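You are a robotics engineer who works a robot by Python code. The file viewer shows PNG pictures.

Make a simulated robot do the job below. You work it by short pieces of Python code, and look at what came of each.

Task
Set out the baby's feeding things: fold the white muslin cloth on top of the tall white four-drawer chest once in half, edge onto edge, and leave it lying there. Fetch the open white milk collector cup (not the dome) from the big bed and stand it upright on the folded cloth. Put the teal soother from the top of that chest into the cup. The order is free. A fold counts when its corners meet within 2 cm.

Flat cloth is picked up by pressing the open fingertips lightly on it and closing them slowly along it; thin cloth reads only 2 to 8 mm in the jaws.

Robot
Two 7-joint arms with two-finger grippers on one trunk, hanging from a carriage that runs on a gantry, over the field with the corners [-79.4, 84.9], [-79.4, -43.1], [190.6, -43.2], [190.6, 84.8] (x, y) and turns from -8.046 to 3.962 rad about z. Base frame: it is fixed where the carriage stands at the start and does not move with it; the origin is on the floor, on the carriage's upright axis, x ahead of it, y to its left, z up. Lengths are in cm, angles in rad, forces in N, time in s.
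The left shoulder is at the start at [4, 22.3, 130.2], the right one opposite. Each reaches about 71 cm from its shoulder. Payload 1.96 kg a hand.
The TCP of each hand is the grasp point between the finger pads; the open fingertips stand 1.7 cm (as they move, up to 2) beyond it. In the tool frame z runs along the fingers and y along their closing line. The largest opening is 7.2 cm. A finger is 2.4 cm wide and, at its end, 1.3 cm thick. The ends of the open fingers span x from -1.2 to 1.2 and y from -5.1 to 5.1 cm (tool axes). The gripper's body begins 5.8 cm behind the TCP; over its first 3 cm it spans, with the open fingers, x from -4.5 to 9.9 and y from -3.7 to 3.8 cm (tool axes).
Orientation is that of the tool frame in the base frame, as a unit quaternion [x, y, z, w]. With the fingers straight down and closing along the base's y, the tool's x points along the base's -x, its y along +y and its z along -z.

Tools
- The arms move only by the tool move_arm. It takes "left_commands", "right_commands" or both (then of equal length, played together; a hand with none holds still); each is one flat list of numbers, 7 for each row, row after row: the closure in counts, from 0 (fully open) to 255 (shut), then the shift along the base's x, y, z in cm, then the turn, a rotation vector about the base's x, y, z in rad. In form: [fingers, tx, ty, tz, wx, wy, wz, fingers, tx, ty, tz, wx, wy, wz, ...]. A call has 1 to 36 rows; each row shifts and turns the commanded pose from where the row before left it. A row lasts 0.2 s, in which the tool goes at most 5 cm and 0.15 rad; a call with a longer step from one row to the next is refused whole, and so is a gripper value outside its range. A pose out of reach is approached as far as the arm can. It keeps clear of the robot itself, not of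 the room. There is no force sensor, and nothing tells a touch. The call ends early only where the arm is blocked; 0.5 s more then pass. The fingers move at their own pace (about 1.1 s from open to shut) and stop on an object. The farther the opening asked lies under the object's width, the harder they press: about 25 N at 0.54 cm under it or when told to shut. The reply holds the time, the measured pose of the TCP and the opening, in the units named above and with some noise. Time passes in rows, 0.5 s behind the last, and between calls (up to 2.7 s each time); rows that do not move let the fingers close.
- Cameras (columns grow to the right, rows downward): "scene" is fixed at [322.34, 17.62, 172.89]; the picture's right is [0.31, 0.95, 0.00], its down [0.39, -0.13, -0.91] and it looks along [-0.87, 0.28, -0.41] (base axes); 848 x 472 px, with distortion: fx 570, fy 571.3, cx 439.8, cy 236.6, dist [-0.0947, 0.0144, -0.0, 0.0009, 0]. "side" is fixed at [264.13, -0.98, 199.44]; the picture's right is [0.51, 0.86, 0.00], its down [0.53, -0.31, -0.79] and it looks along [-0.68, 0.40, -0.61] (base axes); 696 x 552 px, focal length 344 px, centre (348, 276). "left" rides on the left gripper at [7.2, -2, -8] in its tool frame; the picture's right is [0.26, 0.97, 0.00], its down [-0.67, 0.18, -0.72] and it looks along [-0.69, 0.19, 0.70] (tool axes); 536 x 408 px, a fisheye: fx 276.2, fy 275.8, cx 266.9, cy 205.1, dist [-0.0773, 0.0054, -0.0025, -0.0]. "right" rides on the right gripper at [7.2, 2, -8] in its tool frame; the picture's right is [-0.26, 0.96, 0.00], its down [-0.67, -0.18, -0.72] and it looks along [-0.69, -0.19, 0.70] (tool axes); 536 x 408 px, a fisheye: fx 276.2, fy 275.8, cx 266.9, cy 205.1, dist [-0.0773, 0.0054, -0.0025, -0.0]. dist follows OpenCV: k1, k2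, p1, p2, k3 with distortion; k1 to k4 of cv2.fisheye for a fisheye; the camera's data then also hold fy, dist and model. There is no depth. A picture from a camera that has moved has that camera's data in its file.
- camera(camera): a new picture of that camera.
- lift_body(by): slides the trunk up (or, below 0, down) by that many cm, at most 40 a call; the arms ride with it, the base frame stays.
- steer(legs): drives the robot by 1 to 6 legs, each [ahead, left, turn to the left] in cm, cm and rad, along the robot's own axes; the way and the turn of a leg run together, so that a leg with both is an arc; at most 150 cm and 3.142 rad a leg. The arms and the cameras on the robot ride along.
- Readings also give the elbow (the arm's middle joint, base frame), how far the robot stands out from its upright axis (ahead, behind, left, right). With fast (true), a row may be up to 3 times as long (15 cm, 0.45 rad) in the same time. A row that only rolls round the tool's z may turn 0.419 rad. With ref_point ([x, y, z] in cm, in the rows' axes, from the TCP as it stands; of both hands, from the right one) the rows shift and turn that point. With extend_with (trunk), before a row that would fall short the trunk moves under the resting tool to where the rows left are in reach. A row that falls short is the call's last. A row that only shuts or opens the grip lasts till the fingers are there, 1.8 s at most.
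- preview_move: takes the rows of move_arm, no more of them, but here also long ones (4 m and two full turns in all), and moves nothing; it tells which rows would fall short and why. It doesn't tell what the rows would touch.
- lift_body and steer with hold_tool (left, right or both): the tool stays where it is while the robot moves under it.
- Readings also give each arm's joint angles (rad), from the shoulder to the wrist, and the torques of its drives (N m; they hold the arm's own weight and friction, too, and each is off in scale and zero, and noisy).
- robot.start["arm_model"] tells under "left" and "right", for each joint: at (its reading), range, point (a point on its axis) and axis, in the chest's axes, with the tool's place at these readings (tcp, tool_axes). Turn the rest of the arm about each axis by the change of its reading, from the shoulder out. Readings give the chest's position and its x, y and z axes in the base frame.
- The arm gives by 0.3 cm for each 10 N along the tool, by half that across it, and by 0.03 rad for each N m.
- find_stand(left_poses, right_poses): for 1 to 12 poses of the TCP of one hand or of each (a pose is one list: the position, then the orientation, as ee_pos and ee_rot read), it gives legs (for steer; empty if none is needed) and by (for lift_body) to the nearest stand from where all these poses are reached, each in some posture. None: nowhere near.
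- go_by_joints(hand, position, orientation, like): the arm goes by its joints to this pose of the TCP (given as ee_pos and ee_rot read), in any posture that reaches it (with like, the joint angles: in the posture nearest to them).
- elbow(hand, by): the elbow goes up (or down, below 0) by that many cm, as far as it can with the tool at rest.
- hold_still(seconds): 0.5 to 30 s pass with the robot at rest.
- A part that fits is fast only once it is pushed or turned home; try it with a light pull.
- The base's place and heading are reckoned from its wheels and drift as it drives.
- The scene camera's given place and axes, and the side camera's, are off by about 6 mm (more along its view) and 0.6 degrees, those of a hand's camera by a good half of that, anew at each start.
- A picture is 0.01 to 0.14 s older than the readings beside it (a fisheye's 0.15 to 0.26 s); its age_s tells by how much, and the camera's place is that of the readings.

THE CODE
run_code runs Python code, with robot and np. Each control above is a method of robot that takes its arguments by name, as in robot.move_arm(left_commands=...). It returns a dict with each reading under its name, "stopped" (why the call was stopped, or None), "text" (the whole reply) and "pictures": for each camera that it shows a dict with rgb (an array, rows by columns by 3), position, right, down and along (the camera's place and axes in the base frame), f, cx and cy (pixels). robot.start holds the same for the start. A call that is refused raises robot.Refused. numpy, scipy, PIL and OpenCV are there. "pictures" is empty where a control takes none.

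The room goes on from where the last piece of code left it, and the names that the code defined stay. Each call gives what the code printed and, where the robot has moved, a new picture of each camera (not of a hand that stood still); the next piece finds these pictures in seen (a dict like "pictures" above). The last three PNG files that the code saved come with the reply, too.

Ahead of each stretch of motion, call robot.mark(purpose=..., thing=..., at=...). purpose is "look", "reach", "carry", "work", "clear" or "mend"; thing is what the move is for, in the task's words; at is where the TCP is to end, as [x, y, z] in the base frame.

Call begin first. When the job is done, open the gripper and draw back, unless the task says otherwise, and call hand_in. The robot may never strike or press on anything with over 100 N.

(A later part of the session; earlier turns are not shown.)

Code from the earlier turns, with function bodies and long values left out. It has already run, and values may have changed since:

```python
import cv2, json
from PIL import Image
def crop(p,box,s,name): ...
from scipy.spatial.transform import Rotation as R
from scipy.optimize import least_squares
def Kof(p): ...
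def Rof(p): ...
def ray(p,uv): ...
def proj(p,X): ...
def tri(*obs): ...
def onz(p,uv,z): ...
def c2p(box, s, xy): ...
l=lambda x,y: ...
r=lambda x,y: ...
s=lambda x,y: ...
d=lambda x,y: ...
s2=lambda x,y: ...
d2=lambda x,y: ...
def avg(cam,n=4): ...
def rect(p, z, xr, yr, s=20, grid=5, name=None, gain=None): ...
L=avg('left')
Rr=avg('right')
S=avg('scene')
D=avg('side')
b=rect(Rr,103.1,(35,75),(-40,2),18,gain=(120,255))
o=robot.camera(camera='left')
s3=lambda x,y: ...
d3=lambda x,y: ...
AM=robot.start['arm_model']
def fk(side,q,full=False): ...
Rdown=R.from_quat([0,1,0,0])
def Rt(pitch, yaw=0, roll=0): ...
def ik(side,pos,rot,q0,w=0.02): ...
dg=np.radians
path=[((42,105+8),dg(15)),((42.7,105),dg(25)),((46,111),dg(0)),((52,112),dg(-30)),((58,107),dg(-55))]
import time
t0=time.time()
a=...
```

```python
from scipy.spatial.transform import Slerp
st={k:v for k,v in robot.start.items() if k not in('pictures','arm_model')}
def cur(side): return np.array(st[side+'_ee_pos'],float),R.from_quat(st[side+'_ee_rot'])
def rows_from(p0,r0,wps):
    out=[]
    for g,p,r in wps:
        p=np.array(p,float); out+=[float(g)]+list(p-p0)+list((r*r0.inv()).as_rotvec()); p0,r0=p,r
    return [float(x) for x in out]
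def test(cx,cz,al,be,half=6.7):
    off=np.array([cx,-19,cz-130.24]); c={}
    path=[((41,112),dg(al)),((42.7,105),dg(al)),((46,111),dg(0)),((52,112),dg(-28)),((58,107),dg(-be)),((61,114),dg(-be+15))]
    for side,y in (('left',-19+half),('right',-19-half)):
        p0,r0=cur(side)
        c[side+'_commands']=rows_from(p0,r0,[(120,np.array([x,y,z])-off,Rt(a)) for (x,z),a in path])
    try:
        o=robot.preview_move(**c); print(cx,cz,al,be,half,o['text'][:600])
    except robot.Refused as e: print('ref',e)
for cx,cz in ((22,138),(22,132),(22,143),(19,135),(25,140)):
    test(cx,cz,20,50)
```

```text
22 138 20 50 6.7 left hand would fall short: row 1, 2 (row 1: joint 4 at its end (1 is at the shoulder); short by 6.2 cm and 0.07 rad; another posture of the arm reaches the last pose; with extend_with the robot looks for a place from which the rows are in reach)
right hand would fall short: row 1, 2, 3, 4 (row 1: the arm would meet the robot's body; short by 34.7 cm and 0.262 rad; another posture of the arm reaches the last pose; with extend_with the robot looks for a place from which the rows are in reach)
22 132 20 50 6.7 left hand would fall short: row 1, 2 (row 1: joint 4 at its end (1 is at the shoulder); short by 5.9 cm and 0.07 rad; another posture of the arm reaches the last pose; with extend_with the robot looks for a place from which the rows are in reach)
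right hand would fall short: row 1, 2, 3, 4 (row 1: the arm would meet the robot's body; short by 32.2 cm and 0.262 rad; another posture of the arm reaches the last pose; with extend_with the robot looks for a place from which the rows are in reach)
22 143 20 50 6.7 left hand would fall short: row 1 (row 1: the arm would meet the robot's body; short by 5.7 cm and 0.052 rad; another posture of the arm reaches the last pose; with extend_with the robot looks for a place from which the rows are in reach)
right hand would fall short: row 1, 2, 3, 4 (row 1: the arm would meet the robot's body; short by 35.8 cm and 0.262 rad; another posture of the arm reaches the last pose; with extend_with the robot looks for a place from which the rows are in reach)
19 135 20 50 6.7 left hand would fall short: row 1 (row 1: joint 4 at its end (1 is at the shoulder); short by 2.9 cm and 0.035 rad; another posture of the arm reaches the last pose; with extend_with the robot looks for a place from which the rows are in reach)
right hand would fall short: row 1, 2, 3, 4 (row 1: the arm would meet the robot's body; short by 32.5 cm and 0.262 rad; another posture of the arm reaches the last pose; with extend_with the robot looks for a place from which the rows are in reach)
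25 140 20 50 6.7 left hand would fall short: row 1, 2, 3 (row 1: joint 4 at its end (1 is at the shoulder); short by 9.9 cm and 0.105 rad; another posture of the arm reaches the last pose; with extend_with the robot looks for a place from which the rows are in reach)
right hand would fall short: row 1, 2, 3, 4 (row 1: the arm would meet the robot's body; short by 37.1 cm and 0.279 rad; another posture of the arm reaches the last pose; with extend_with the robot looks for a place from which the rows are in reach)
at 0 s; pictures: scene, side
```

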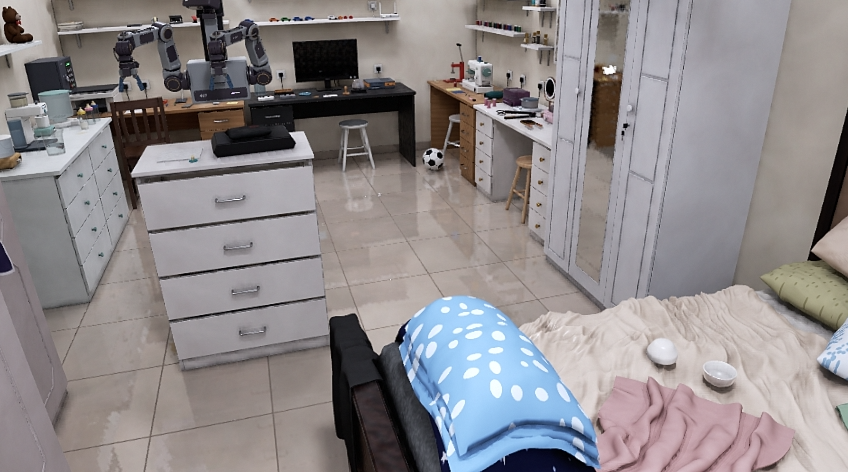

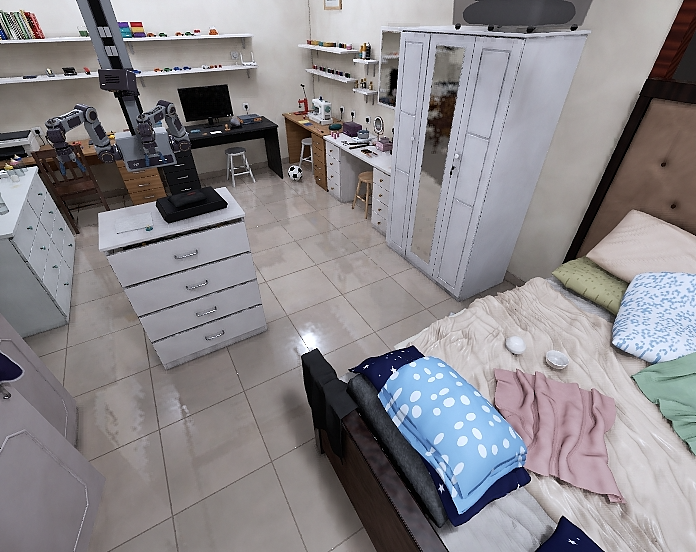

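```python
def test(cx,cz,al,be,half=6.7,sides=('left',),yaw=0):
    off=np.array([cx,-19,cz-130.24]); c={}
    path=[((41,112),dg(al)),((42.7,105),dg(al)),((46,111),dg(0)),((52,112),dg(-28)),((58,107),dg(-be)),((61,114),dg(-be+15))]
    for side,y in (('left',-19+half),('right',-19-half)):
        if side not in sides: continue
        p0,r0=cur(side)
        c[side+'_commands']=rows_from(p0,r0,[(120,np.array([x,y,z])-off,Rt(a)) for (x,z),a in path])
    try:
        o=robot.preview_move(**c); print(cx,cz,al,be,half,o['text'][:600].replace('; with extend_with the robot looks for a place from which the rows are in reach',''))
    except robot.Refused as e: print('ref',e)
for cx,cz in ((16,130),(16,136),(19,140),(14,126),(16,124)):
    for al,be in ((20,50),(10,50),(20,42)):
        test(cx,cz,al,be)
for h in (6.7,9,12,16): test(12,130,15,30,h,('left','right'))
```

```text
16 130 20 50 6.7 left hand would fall short: row 5 (row 5: the arm would meet the robot's body; short by 2.3 cm and 0.105 rad; another posture of the arm reaches the last pose)
16 130 10 50 6.7 left hand would fall short: row 5 (row 5: joint 6 at its end (1 is at the shoulder); short by 0.8 cm and 0.035 rad; another posture of the arm reaches the last pose)
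16 130 20 42 6.7 left hand would fall short: row 5 (row 5: the arm would meet the robot's body; short by 0.5 cm and 0.017 rad; another posture of the arm reaches the last pose)
16 136 20 50 6.7 left hand would fall short: row 5, 6 (row 5: the arm is stretched; short by 1.8 cm and 0.087 rad; another posture of the arm reaches the last pose)
16 136 10 50 6.7 left hand would fall short: row 5, 6 (row 5: the arm is stretched; short by 1.8 cm and 0.087 rad; another posture of the arm reaches the last pose)
16 136 20 42 6.7 left hand would fall short: row 5 (row 5: the arm is stretched; short by 0.6 cm and 0.017 rad; another posture of the arm reaches the last pose)
19 140 20 50 6.7 left hand would fall short: row 5 (row 5: the arm is stretched; short by 1.0 cm and 0.035 rad; another posture of the arm reaches the last pose)
19 140 10 50 6.7 left hand would fall short: row 5 (row 5: the arm is stretched; short by 1.0 cm and 0.035 rad; another posture of the arm reaches the last pose)
19 140 20 42 6.7 every row is in reach
14 126 20 50 6.7 left hand would fall short: row 5, 6 (row 5: joint 6 at its end (1 is at the shoulder); short by 1.8 cm and 0.087 rad; no clear posture reaches the last pose from here; it does with the tool turned by [0.0, -0.524, 0.0] rad about the base axes)
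14 126 10 50 6.7 left hand would fall short: row 5, 6 (row 5: joint 6 at its end (1 is at the shoulder); short by 1.8 cm and 0.087 rad; no clear posture reaches the last pose from here; it does with the tool turned by [0.0, -0.524, 0.0] rad about the base axes)
14 126 20 42 6.7 left hand would fall short: row 5 (row 5: joint 6 at its end (1 is at the shoulder); short by 0.4 cm and 0.017 rad; another posture of the arm reaches the last pose)
16 124 20 50 6.7 left hand would fall short: row 5 (row 5: the arm would meet the robot's body; short by 1.5 cm and 0.07 rad; another posture of the arm reaches the last pose)
16 124 10 50 6.7 left hand would fall short: row 5 (row 5: the arm would meet the robot's body; short by 1.7 cm and 0.087 rad; another posture of the arm reaches the last pose)
16 124 20 42 6.7 every row is in reach
12 130 15 30 6.7 right hand would fall short: row 1, 2, 3 (row 1: the arm would meet the robot's body; short by 26.2 cm and 0.175 rad; another posture of the arm reaches the last pose)
12 130 15 30 9 right hand would fall short: row 1, 2, 3 (row 1: the arm would meet the robot's body; short by 24.4 cm and 0.175 rad; another posture of the arm reaches the last pose)
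12 130 15 30 12 right hand would fall short: row 1, 2, 3 (row 1: the arm would meet the robot's body; short by 21.3 cm and 0.175 rad; another posture of the arm reaches the last pose)
12 130 15 30 16 right hand would fall short: row 1, 2 (row 1: the arm would meet the robot's body; short by 17.3 cm and 0.14 rad; another posture of the arm reaches the last pose)
at 0 s; pictures: scene, side
```

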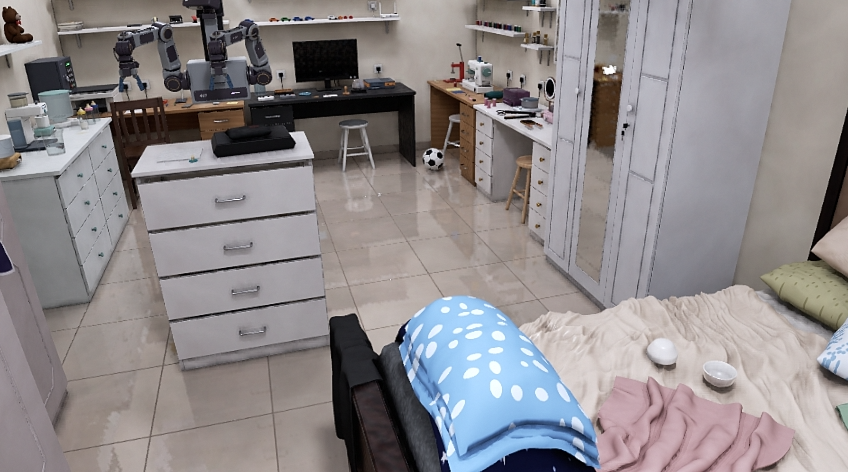

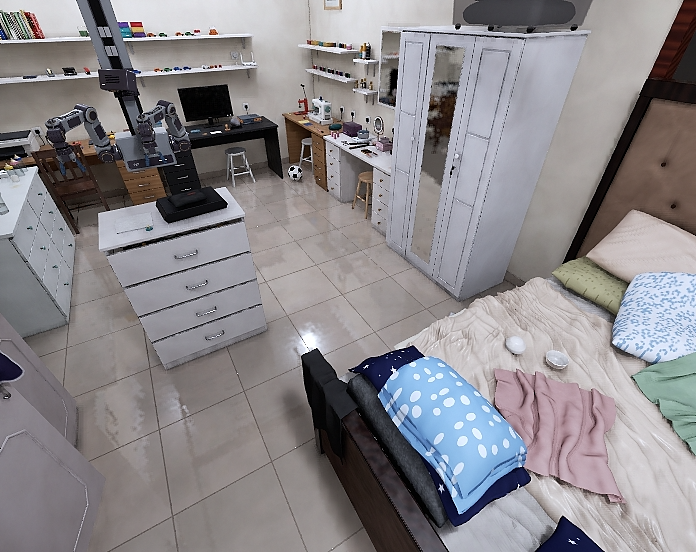

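```python
def pv(**c):
    try:
        o=robot.preview_move(**c); return o['text'][:500].replace('; with extend_with the robot looks for a place from which the rows are in reach','')
    except robot.Refused as e: return 'ref '+str(e)
p0,r0=cur('right'); pl,rl=cur('left')
for yaw in (0,-0.3,0.3):
    print(yaw,pv(right_commands=rows_from(p0,r0,[(100,pl+[0,-22,0],Rt(0,yaw)),(100,pl+[0,-8,0],Rt(0,yaw))])))
print('roll',pv(right_commands=rows_from(p0,r0,[(100,pl+[0,-22,0],Rt(0,0,0.3)),(100,pl+[0,-5,0],Rt(0,0,0.3))])))
# both: left goes out first
for h in (6,7,8,9):
    cl=rows_from(pl,rl,[(100,[34,14,122],Rt(0)),(100,[32,h,105],Rt(0))]); cr=rows_from(p0,r0,[(100,[34,-30,122],Rt(0)),(100,[32,-h,105],Rt(0))])
    print(h,pv(left_commands=cl,right_commands=cr))
```

```text
0 every row is in reach
-0.3 every row is in reach
0.3 every row is in reach
roll every row is in reach
6 every row is in reach
7 every row is in reach
8 every row is in reach
9 every row is in reach
at 0 s; pictures: scene, side
```

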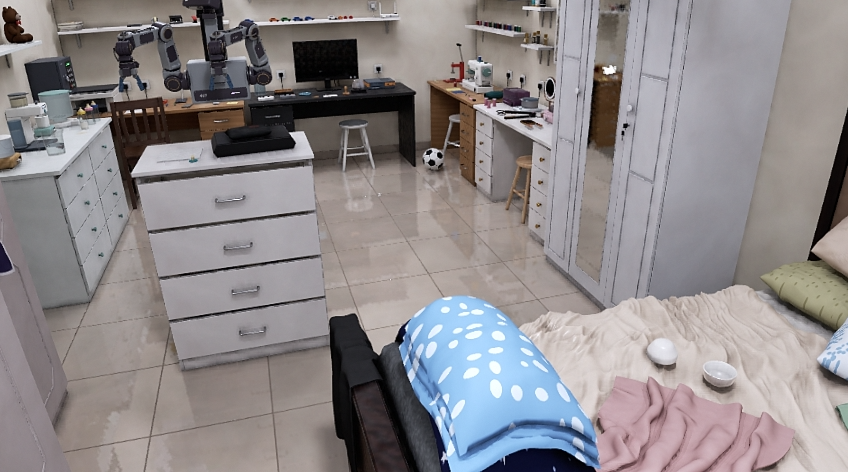

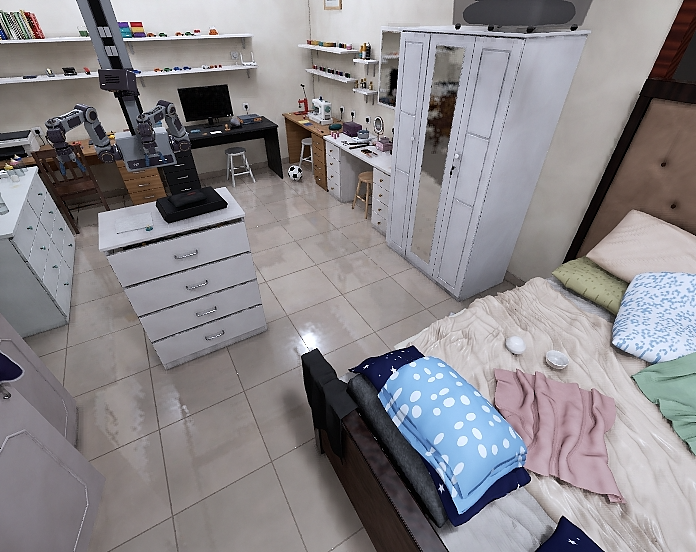

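```python
print('pink wardrobe floor',onz(Rr,(195,99),0),onz(Rr,(222,158),0),onz(Rr,(252,165),0),onz(Rr,(252,215),0))
print('dresser floor',onz(S,(90,303),0),onz(S,(131,218),0),onz(S,(65,400),0))
def test2(cx,cz,al,be,half=7.2):
    off=np.array([cx,-19,cz-130.24]); c={}
    for side,sg in (('left',1),('right',-1)):
        p0,r0=cur(side); y=-19+sg*half; y2=-19+sg*6.1
        mid=(p0+off)*0.5+0.5*np.array([42,y,112])+np.array([0,0,-4])
        path=[(mid,dg(al/2)),((42,y,112),dg(al)),((42.7,y,105),dg(al)),((42.7,y2,105),dg(al)),((46,y2,111),dg(0)),((53,y2,112),dg(-25)),((59.7,y2,107.3),dg(-be)),((62,y2,113),dg(-be+12))]
        c[side+'_commands']=rows_from(p0,r0,[(120,np.array(p)-off,Rt(a)) for p,a in path])
    print(cx,cz,al,be,pv(**c))
for cx,cz in ((12,130.24),(15,130.24),(18,130.24),(18,136),(20,140)):
    test2(cx,cz,22,42)
```

```text
pink wardrobe floor [ 73.2754243  -89.88361517   0.        ] [117.20807308 -89.58392049   0.        ] [127.86794825 -72.94014886   0.        ] [173.18843409 -87.08469078   0.        ]
dresser floor [-1.24616403e+01 -9.48258876e+01  2.84217094e-14] [-151.24766495  -92.65678183    0.        ] [ 80.97298272 -86.82685243   0.        ]
12 130.24 22 42 left hand would fall short: row 7, 8 (row 7: the arm is stretched; short by 3.6 cm and 0.122 rad; no clear posture reaches the last pose from here; it does with the tool turned by [0.0, -0.524, 0.0] rad about the base axes)
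right hand would fall short: row 1, 2, 3, 4, 5, 7, 8 (row 1: the arm would meet the robot's body; short by 4.3 cm and 0.035 rad; no clear posture reaches the last pose from here; it does with the t
15 130.24 22 42 left hand would fall short: row 7, 8 (row 7: the arm is stretched; short by 1.5 cm and 0.052 rad; no clear posture reaches the last pose from here; it does with the tool turned by [0.0, -0.524, 0.0] rad about the base axes)
right hand would fall short: row 1, 2, 3, 4, 5, 7, 8 (row 1: the arm would meet the robot's body; short by 8.3 cm and 0.07 rad; no clear posture reaches the last pose from here; it does with the to
18 130.24 22 42 left hand would fall short: row 2, 3 (row 2: joint 4 at its end (1 is at the shoulder); short by 1.6 cm and 0.035 rad; another posture of the arm reaches the last pose)
right hand would fall short: row 1, 2, 3, 4, 5, 6 (row 1: the arm would meet the robot's body; short by 9.7 cm and 0.087 rad; another posture of the arm reaches the last pose; with extend_with the robot looks for a place from which the rows are in reac
18 136 22 42 left hand would fall short: row 7 (row 7: the arm is stretched; short by 0.4 cm and 0.017 rad; another posture of the arm reaches the last pose)
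right hand would fall short: row 1, 2, 3, 4, 5, 7 (row 1: the arm would meet the robot's body; short by 7.7 cm and 0.052 rad; another posture of the arm reaches the last pose)
20 140 22 42 right hand would fall short: row 1, 2, 3, 4, 5 (row 1: joint 1, 4 at its end (1 is at the shoulder); short by 2.1 cm and 0.017 rad; another posture of the arm reaches the last pose)
at 0 s; pictures: scene, side
```

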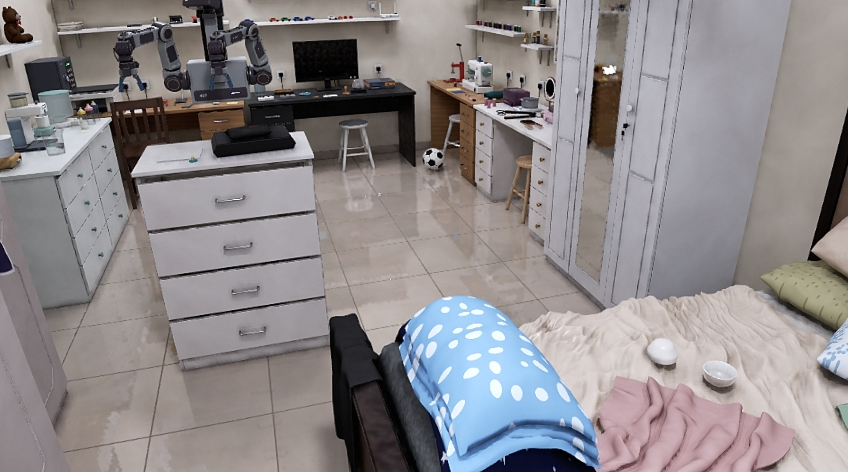

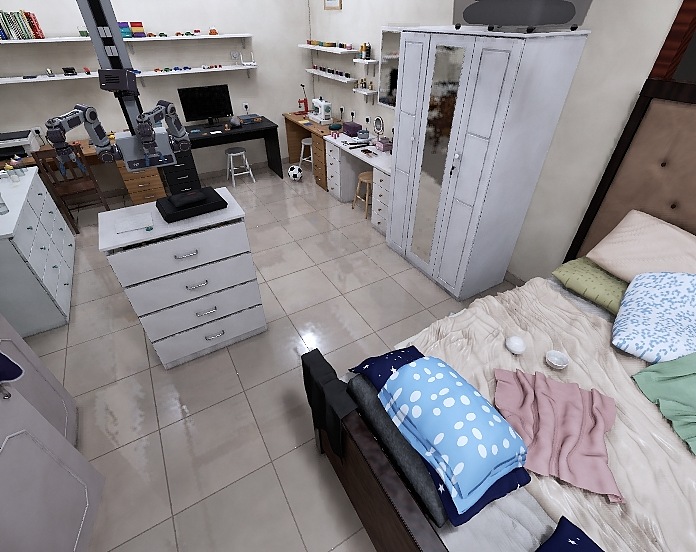

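```python
def test3(cx,cz,al,half=7.2,cy=-19):
    off=np.array([cx,cy,cz-130.24]); c={}
    for side,sg in (('left',1),('right',-1)):
        p0,r0=cur(side); y=-19+sg*half; y2=-19+sg*6.1
        path=[((43,y,113),dg(al*0.6)),((42.7,y,105),dg(al)),((42.7,y2,105),dg(al)),((46,y2,111),dg(0)),((51,y2,112),dg(-18)),((55,y2,111),dg(-30))]
        c[side+'_commands']=rows_from(p0,r0,[(120,np.array(p)-off,Rt(a)) for p,a in path])
    print(cx,cz,al,cy,pv(**c))
for cx,cz in ((0,130.24),(4,130.24),(8,130.24),(10,130.24),(8,136),(12,138)):
    test3(cx,cz,25)
test3(6,130.24,25,cy=-12)
```

```text
0 130.24 25 -19 left hand would fall short: row 5, 6 (row 5: the arm is stretched; short by 0.7 cm and 0.035 rad; no clear posture reaches the last pose from here)
right hand would fall short: row 5, 6 (row 5: the arm is stretched; short by 0.7 cm and 0.035 rad; no clear posture reaches the last pose from here)
4 130.24 25 -19 left hand would fall short: row 6 (row 6: the arm is stretched; short by 2.7 cm and 0.14 rad; no clear posture reaches the last pose from here; it does with the tool turned by [0.0, -0.524, 0.0] rad about the base axes)
right hand would fall short: row 6 (row 6: the arm is stretched; short by 2.7 cm and 0.14 rad; no clear posture reaches the last pose from here; it does with the tool turned by [0.0, -0.524, 0.0] rad a
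8 130.24 25 -19 left hand would fall short: row 6 (row 6: the arm is stretched; short by 0.5 cm and 0.035 rad; no clear posture reaches the last pose from here; it does with the tool turned by [0.0, -0.524, 0.0] rad about the base axes)
right hand would fall short: row 1, 2, 3, 6 (row 1: the arm would meet the robot's body; short by 19.2 cm and 0.14 rad; no clear posture reaches the last pose from here; it does with the tool turned b
10 130.24 25 -19 right hand would fall short: row 1, 2, 3, 4 (row 1: the arm would meet the robot's body; short by 22.2 cm and 0.175 rad; another posture of the arm reaches the last pose)
8 136 25 -19 left hand would fall short: row 6 (row 6: the arm is stretched; short by 0.8 cm and 0.035 rad; no clear posture reaches the last pose from here; it does with the tool turned by [0.0, -0.524, 0.0] rad about the base axes)
right hand would fall short: row 6 (row 6: the arm is stretched; short by 0.9 cm and 0.035 rad; no clear posture reaches the last pose from here; it does with the tool turned by [0.314, -0.367, -0.192
12 138 25 -19 left hand would fall short: row 3 (row 3: the arm would meet the other arm; short by 1.1 cm and 0.0 rad; another posture of the arm reaches the last pose)
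6 130.24 25 -12 left hand would fall short: row 6 (row 6: joint 2 at its end (1 is at the shoulder); short by 3.1 cm and 0.157 rad; no clear posture reaches the last pose from here)
right hand would fall short: row 6 (row 6: the arm is stretched; short by 0.7 cm and 0.035 rad; no clear posture reaches the last pose from here; it does with the tool turned by [0.314, -0.367, -0.192] rad about the base axes; with extend_with the robot l
at 0 s; pictures: scene, side
```

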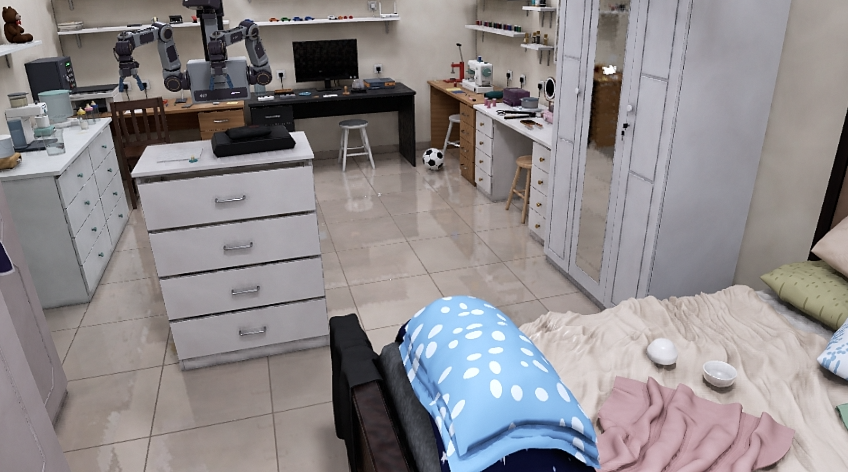

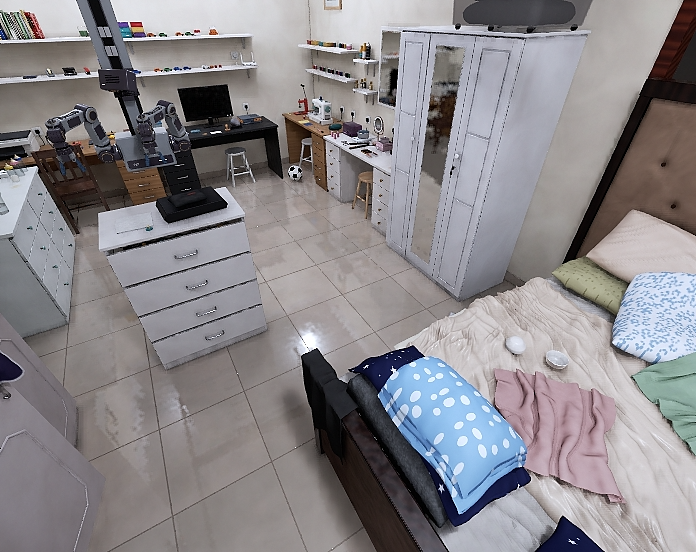

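```python
from scipy.interpolate import PchipInterpolator, CubicSpline
LOG=[]
def upd(o,show=True):
    global st
    st={**st,**{k:v for k,v in o.items() if k not in('pictures',)}}; LOG.append(dict(st))
    if show: print(o['text'])
    return o
robot.mark(purpose='reach',thing='white muslin cloth',at=[42.7,-26,105])
o=upd(robot.steer(legs=[[4,-19,0]]))
```

```text
time: 1.7
left_ee_pos: [40.65, -16.95, 130.51]
left_ee_rot: [0.0, 1.0, 0.0, 0.0]
left_gripper_width: 7.2
left_joint angles: [2.74, -0.106, 0.77, 1.492, 0.634, -1.223, 0.15]
left_joint torques: [8.87, 4.78, 0.73, -3.91, -0.12, -0.01, 0.17]
left_elbow: [19.76, -1.19, 152.96]
right_ee_pos: [38.32, -56.55, 132.69]
right_ee_rot: [0.0, 1.0, 0.0, 0.0]
right_gripper_width: 7.23
right_joint angles: [2.862, -0.042, -0.761, 1.653, -0.716, -1.232, -0.047]
right_joint torques: [8.25, -3.85, -1.02, -5.38, 0.03, 0.0, 0.06]
right_elbow: [17.28, -41.87, 154.71]
trunk travel left (down, up): [-62.5, 21.5]
robot x, y, heading: [4.12, -18.67, -0.002]
stands out: [41.2, 9.4, 28.1, 42.7]
chest position: [3.96, -18.98, 130.25]
chest axes: [[1.0, 0.0, 0.0], [0.0, 1.0, 0.0], [0.0, 0.0, 1.0]]
at 2 s; pictures: scene, right, left, side
```

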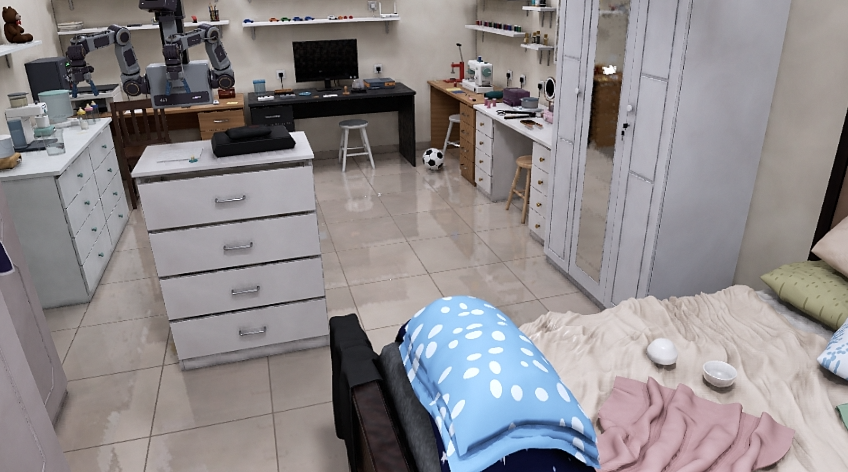

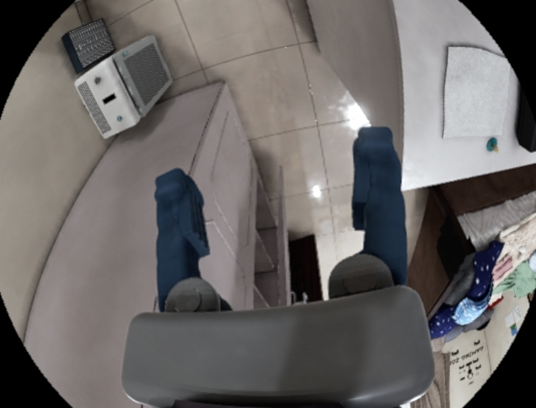

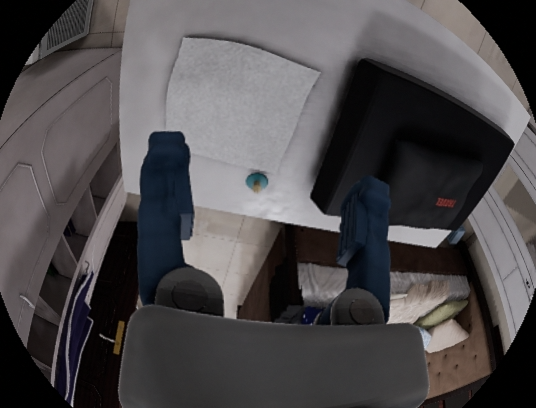

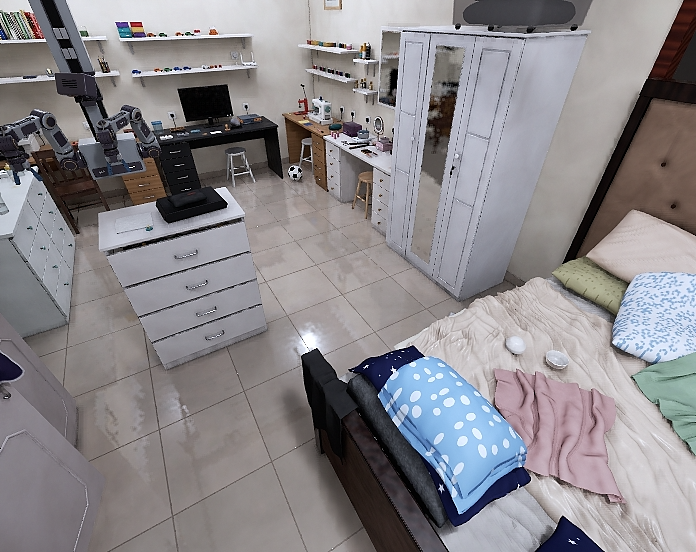

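```python
L1=avg('left');R1=avg('right')
CMD={}
def sync(side=None):
    for sd in ([side] if side else ['left','right']):
        p,r_=cur(sd); CMD[sd]=[p,r_,CMD.get(sd,[0,0,0])[2]]
sync()
CMD['left'][0]=np.array([40.68,-16.8,130.47]); CMD['right'][0]=np.array([38.36,-56.53,132.65])
def plan(side,wps,n,ease=True,ts=None):
    # wps: list of (pos,rot,grip); smooth path from the commanded pose
    p0,r0,g0=CMD[side]; P=np.array([p0]+[np.array(w[0],float) for w in wps]); Rs=R.concatenate([r0]+[w[1] for w in wps]); G=np.array([g0]+[w[2] for w in wps],float)
    if ts is None:
        dd=np.linalg.norm(np.diff(P,axis=0),axis=1)+np.array([(Rs[i+1]*Rs[i].inv()).magnitude() for i in range(len(wps))])*15+1e-3
        ts=np.r_[0,np.cumsum(dd)]/dd.sum()
    else: ts=np.r_[0,ts]
    u=np.arange(1,n+1)/n
    if ease: u=0.4*u+0.6*(0.5-0.5*np.cos(np.pi*u))
    u=np.clip(u,0,1)
    pos=PchipInterpolator(ts,P)(u) if len(wps)>1 else P[0]+u[:,None]*(P[1]-P[0])
    rot=Slerp(ts,Rs)(u); g=np.interp(u,ts,G)
    return [(round(g[i]),pos[i],rot[i]) for i in range(n)]
def cmds(left=None,right=None):
    c={}
    for sd,w in (('left',left),('right',right)):
        if w: c[sd+'_commands']=rows_from(CMD[sd][0],CMD[sd][1],w)
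    return c
def run(left=None,right=None,show=True,**kw):
    o=robot.move_arm(**cmds(left,right),**kw); upd(o,False)
    for sd,w in (('left',left),('right',right)):
        if w: CMD[sd]=[np.array(w[-1][1],float),w[-1][2],w[-1][0]]
    if show:
        print('t',o['time'],'stopped',o['stopped'],'chest',o['chest position'])
        for sd,w in (('left',left),('right',right)):
            if w:
                p,r_=cur(sd); print(sd,p,'err',(p-CMD[sd][0]).round(2),(r_*CMD[sd][1].inv()).as_rotvec().round(3),'w',o[sd+'_gripper_width'],'\n  q',o[sd+'_joint angles'],'\n  tq',o[sd+'_joint torques'])
        extra=[x for x in o['text'].split('\n') if not any(x.startswith(k) for k in ('time','left_','right_','trunk','robot x','stands','chest'))]
        if extra: print(extra)
    return o
AL=dg(25)
wl=plan('left',[((42,-11.7,111),Rt(AL),125)],12)
wr=plan('right',[((42.5,-36,120),Rt(AL*0.6),80),((41.3,-26.2,111),Rt(AL),125)],12)
m=pv(**cmds(wl,wr)); print(m)
if m.startswith('every'):
    robot.mark(purpose='reach',thing='white muslin cloth',at=[41.3,-26.2,111])
    run(wl,wr)
```

```text
every row is in reach
t 5.5 stopped None chest [3.98, -19.03, 130.21]
left [ 42.01 -11.66 110.91] err [ 0.01  0.04 -0.09] [0.    0.001 0.   ] w 4.1 
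  q [2.468, -0.072, 0.681, 2.108, 0.571, -0.016, 0.394] 
  tq [9.9, 2.36, 1.57, -1.93, 0.26, 0.37, 0.25]
right [ 41.25 -26.35 110.98] err [-0.05 -0.15 -0.02] [ 0.003  0.001 -0.003] w 3.6 
  q [2.564, -0.182, 0.595, 2.149, 0.405, -0.023, 0.475] 
  tq [9.15, 4.31, 1.1, -3.23, 0.28, 0.31, 0.05]
["left joints allow a turn about the tool's z of: [1.92, -2.793]", "right joints allow a turn about the tool's z of: [2.618, -0.873]"]
at 5 s; pictures: scene, right, left, side
```

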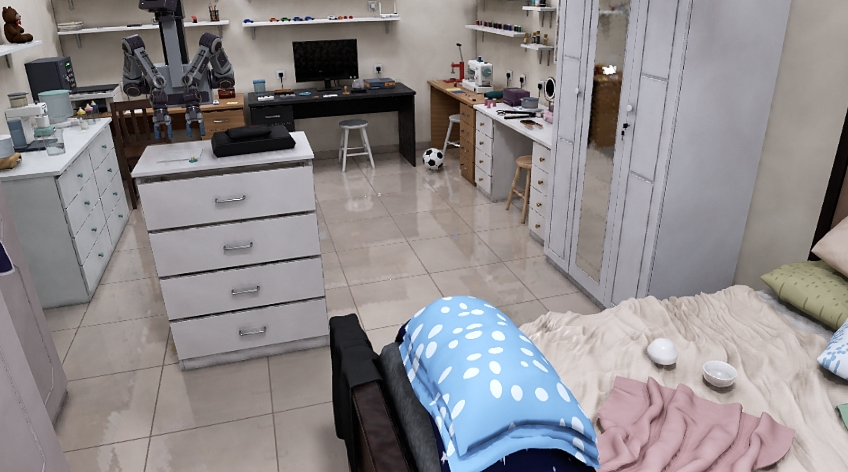

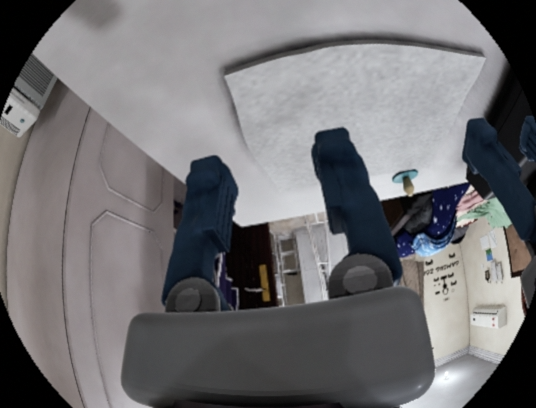

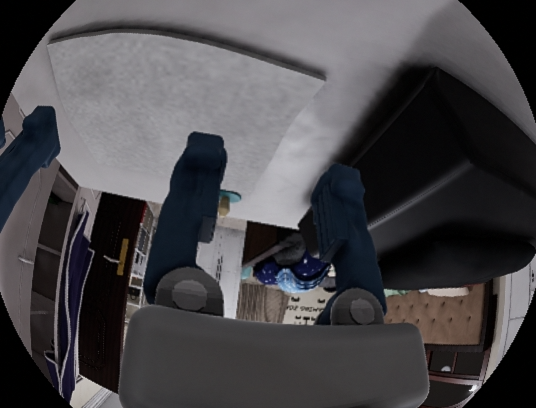

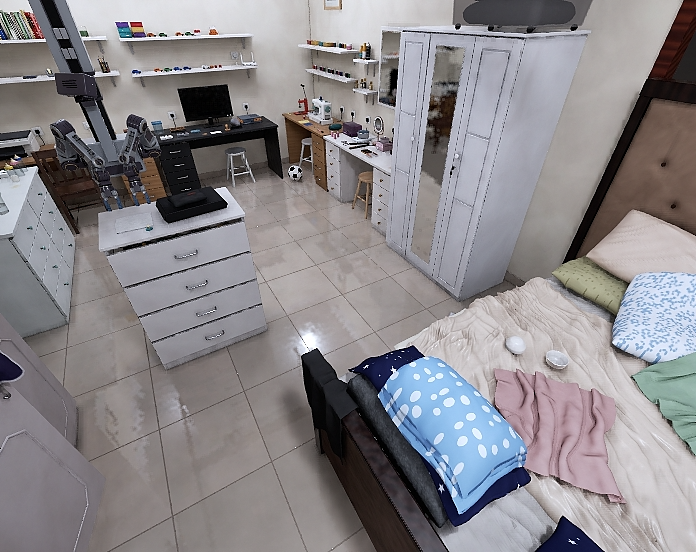

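```python
L2=avg('left',5);R2=avg('right',5)
def cropg(p,box,s,name,lo=None,hi=None,ticks=10):
    a=p['rgb'][box[1]:box[3],box[0]:box[2]].astype(float)
    if lo is not None: a=np.clip((a-lo)*255/(hi-lo),0,255)
    a=cv2.resize(a.astype(np.uint8),None,fx=s,fy=s,interpolation=cv2.INTER_CUBIC)
    if ticks:
        for x in range(int(np.ceil(box[0]/ticks)*ticks),box[2],ticks):
            X=int((x-box[0]+.5)*s); cv2.line(a,(X,0),(X,6),(255,0,0),1)
            if (x//ticks)%2==0: cv2.putText(a,str(x),(X-12,18),0,0.4,(255,0,0),1)
        for y in range(int(np.ceil(box[1]/ticks)*ticks),box[3],ticks):
            Y=int((y-box[1]+.5)*s); cv2.line(a,(0,Y),(6,Y),(255,0,0),1)
            if (y//ticks)%2==0: cv2.putText(a,str(y),(8,Y+4),0,0.4,(255,0,0),1)
    if name: Image.fromarray(a).save(name)
    return a
cropg(L2,(30,10,380,240),4,'a.png',20,200,); cropg(R2,(180,20,530,250),4,'b.png',30,230)
cropg(L1,(150,20,340,210),6,'c.png',60,230)
```

```text
at 5 s; pictures: a.png, b.png, c.png
```

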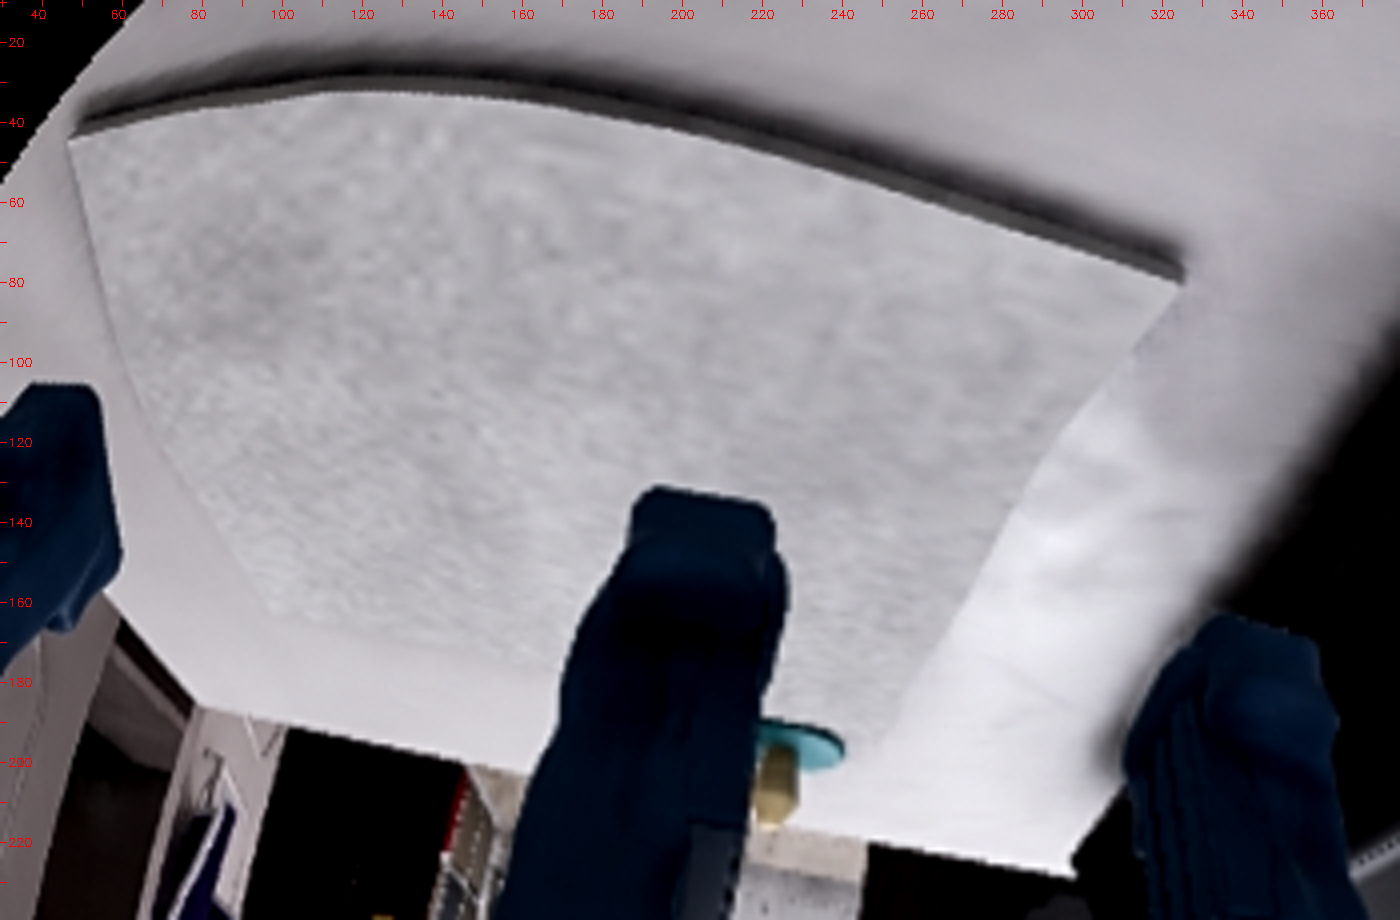

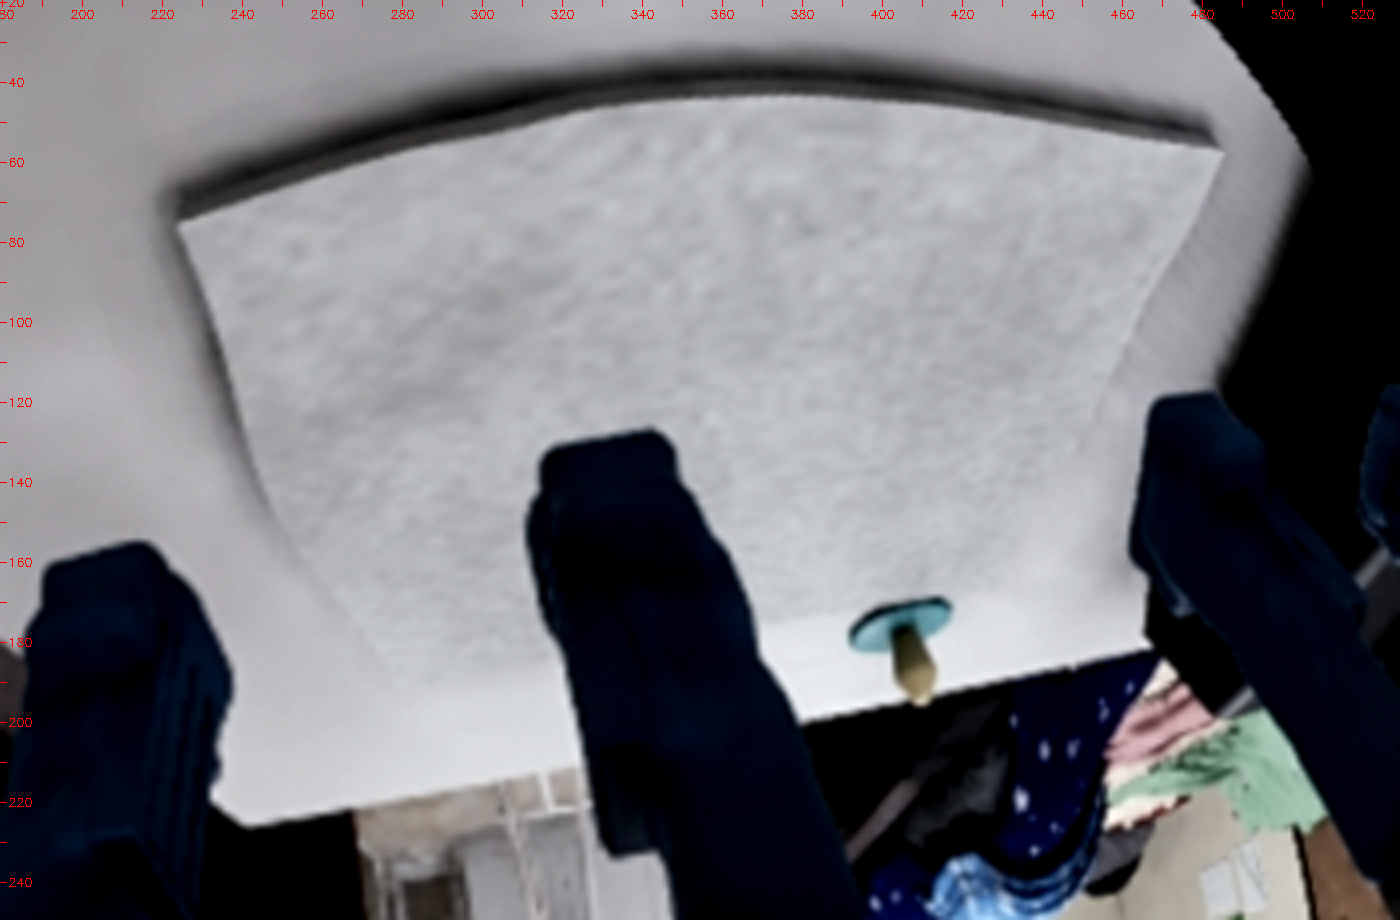

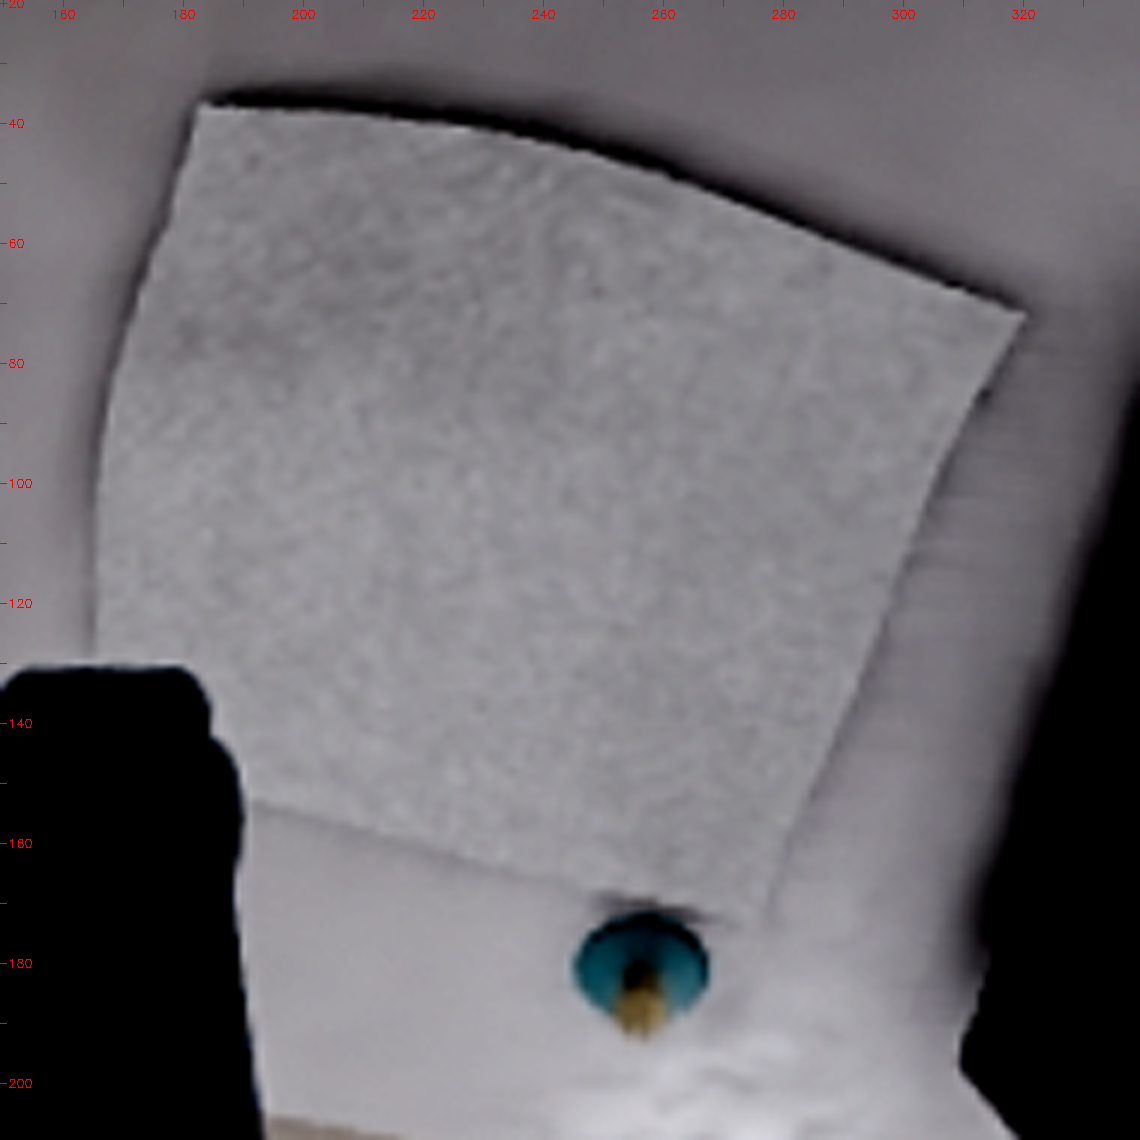

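```python
cropg(R1,(390,30,536,200),6,'a.png',60,230)
l2=lambda x,y:c2p((30,10),4,(x,y)); r2=lambda x,y:c2p((180,20),4,(x,y)); l1=lambda x,y:c2p((150,20),6,(x,y))
l0=lambda x,y:c2p((30,30),5,(x,y)); r0_=lambda x,y:c2p((320,40),6,(x,y))
print('NR',tri((L2,l2(67,141)),(R2,r2(177,226))),tri((L2,l2(67,141)),(R2,r2(177,226)),(L1,l1(199,104))))
print('NL',tri((L2,l2(1184,285)),(R2,r2(1224,153))),tri((L2,l2(1184,285)),(R2,r2(1224,153)),(L1,l1(1027,315))))
print('NR low',tri((L2,l2(80,124)),(R2,r2(178,208))));print('NL low',tri((L2,l2(1184,266)),(R2,r2(1210,135))))
print('tip',tri((L2,l2(772,826)),(R2,r2(921,702))),tri((L2,l2(772,826)),(R2,r2(921,702)),(L1,l1(641,1022))))
print('chest corner',tri((L2,l2(197,706)),(R2,r2(246,827))))
a=rect(L2,103.1,(35,70),(-35,-2),22,gain=(60,220)); b=rect(R2,103.1,(35,70),(-35,-2),22,gain=(80,240))
Image.fromarray(np.hstack([a,b])).save('b.png')
a=rect(L1,103.1,(35,70),(-35,-2),22,gain=(60,220)); b=rect(R1,103.1,(35,70),(-35,-2),22,gain=(80,240))
Image.fromarray(np.hstack([a,b])).save('c.png')
```

```text
NR (array([ 41.27, -27.93, 103.46]), [[0.3, -1.4], [0.4, 1.6]]) (array([ 41.26, -27.94, 103.46]), [[0.1, -1.4], [0.1, 1.6], [0.2, 0.2]])
NL (array([ 42.32,  -8.97, 103.08]), [[0.6, -1.5], [0.2, 1.2]]) (array([ 42.16,  -9.15, 103.25]), [[-1.0, -2.4], [0.5, 1.2], [0.5, 0.3]])
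NR low (array([ 41.23, -27.9 , 103.07]), [[0.3, -1.1], [0.3, 1.3]])
NL low (array([ 42.36,  -8.93, 102.55]), [[0.7, -1.7], [0.2, 1.4]])
tip (array([ 64.15, -12.33, 105.53]), [[0.3, -1.6], [0.3, 1.5]]) (array([ 62.98, -12.62, 105.84]), [[-1.7, -2.4], [1.2, 1.0], [0.6, 0.7]])
chest corner (array([ 71.89, -37.27, 103.03]), [[0.2, -1.4], [0.3, 1.4]])
at 5 s; pictures: a.png, b.png, c.png
```

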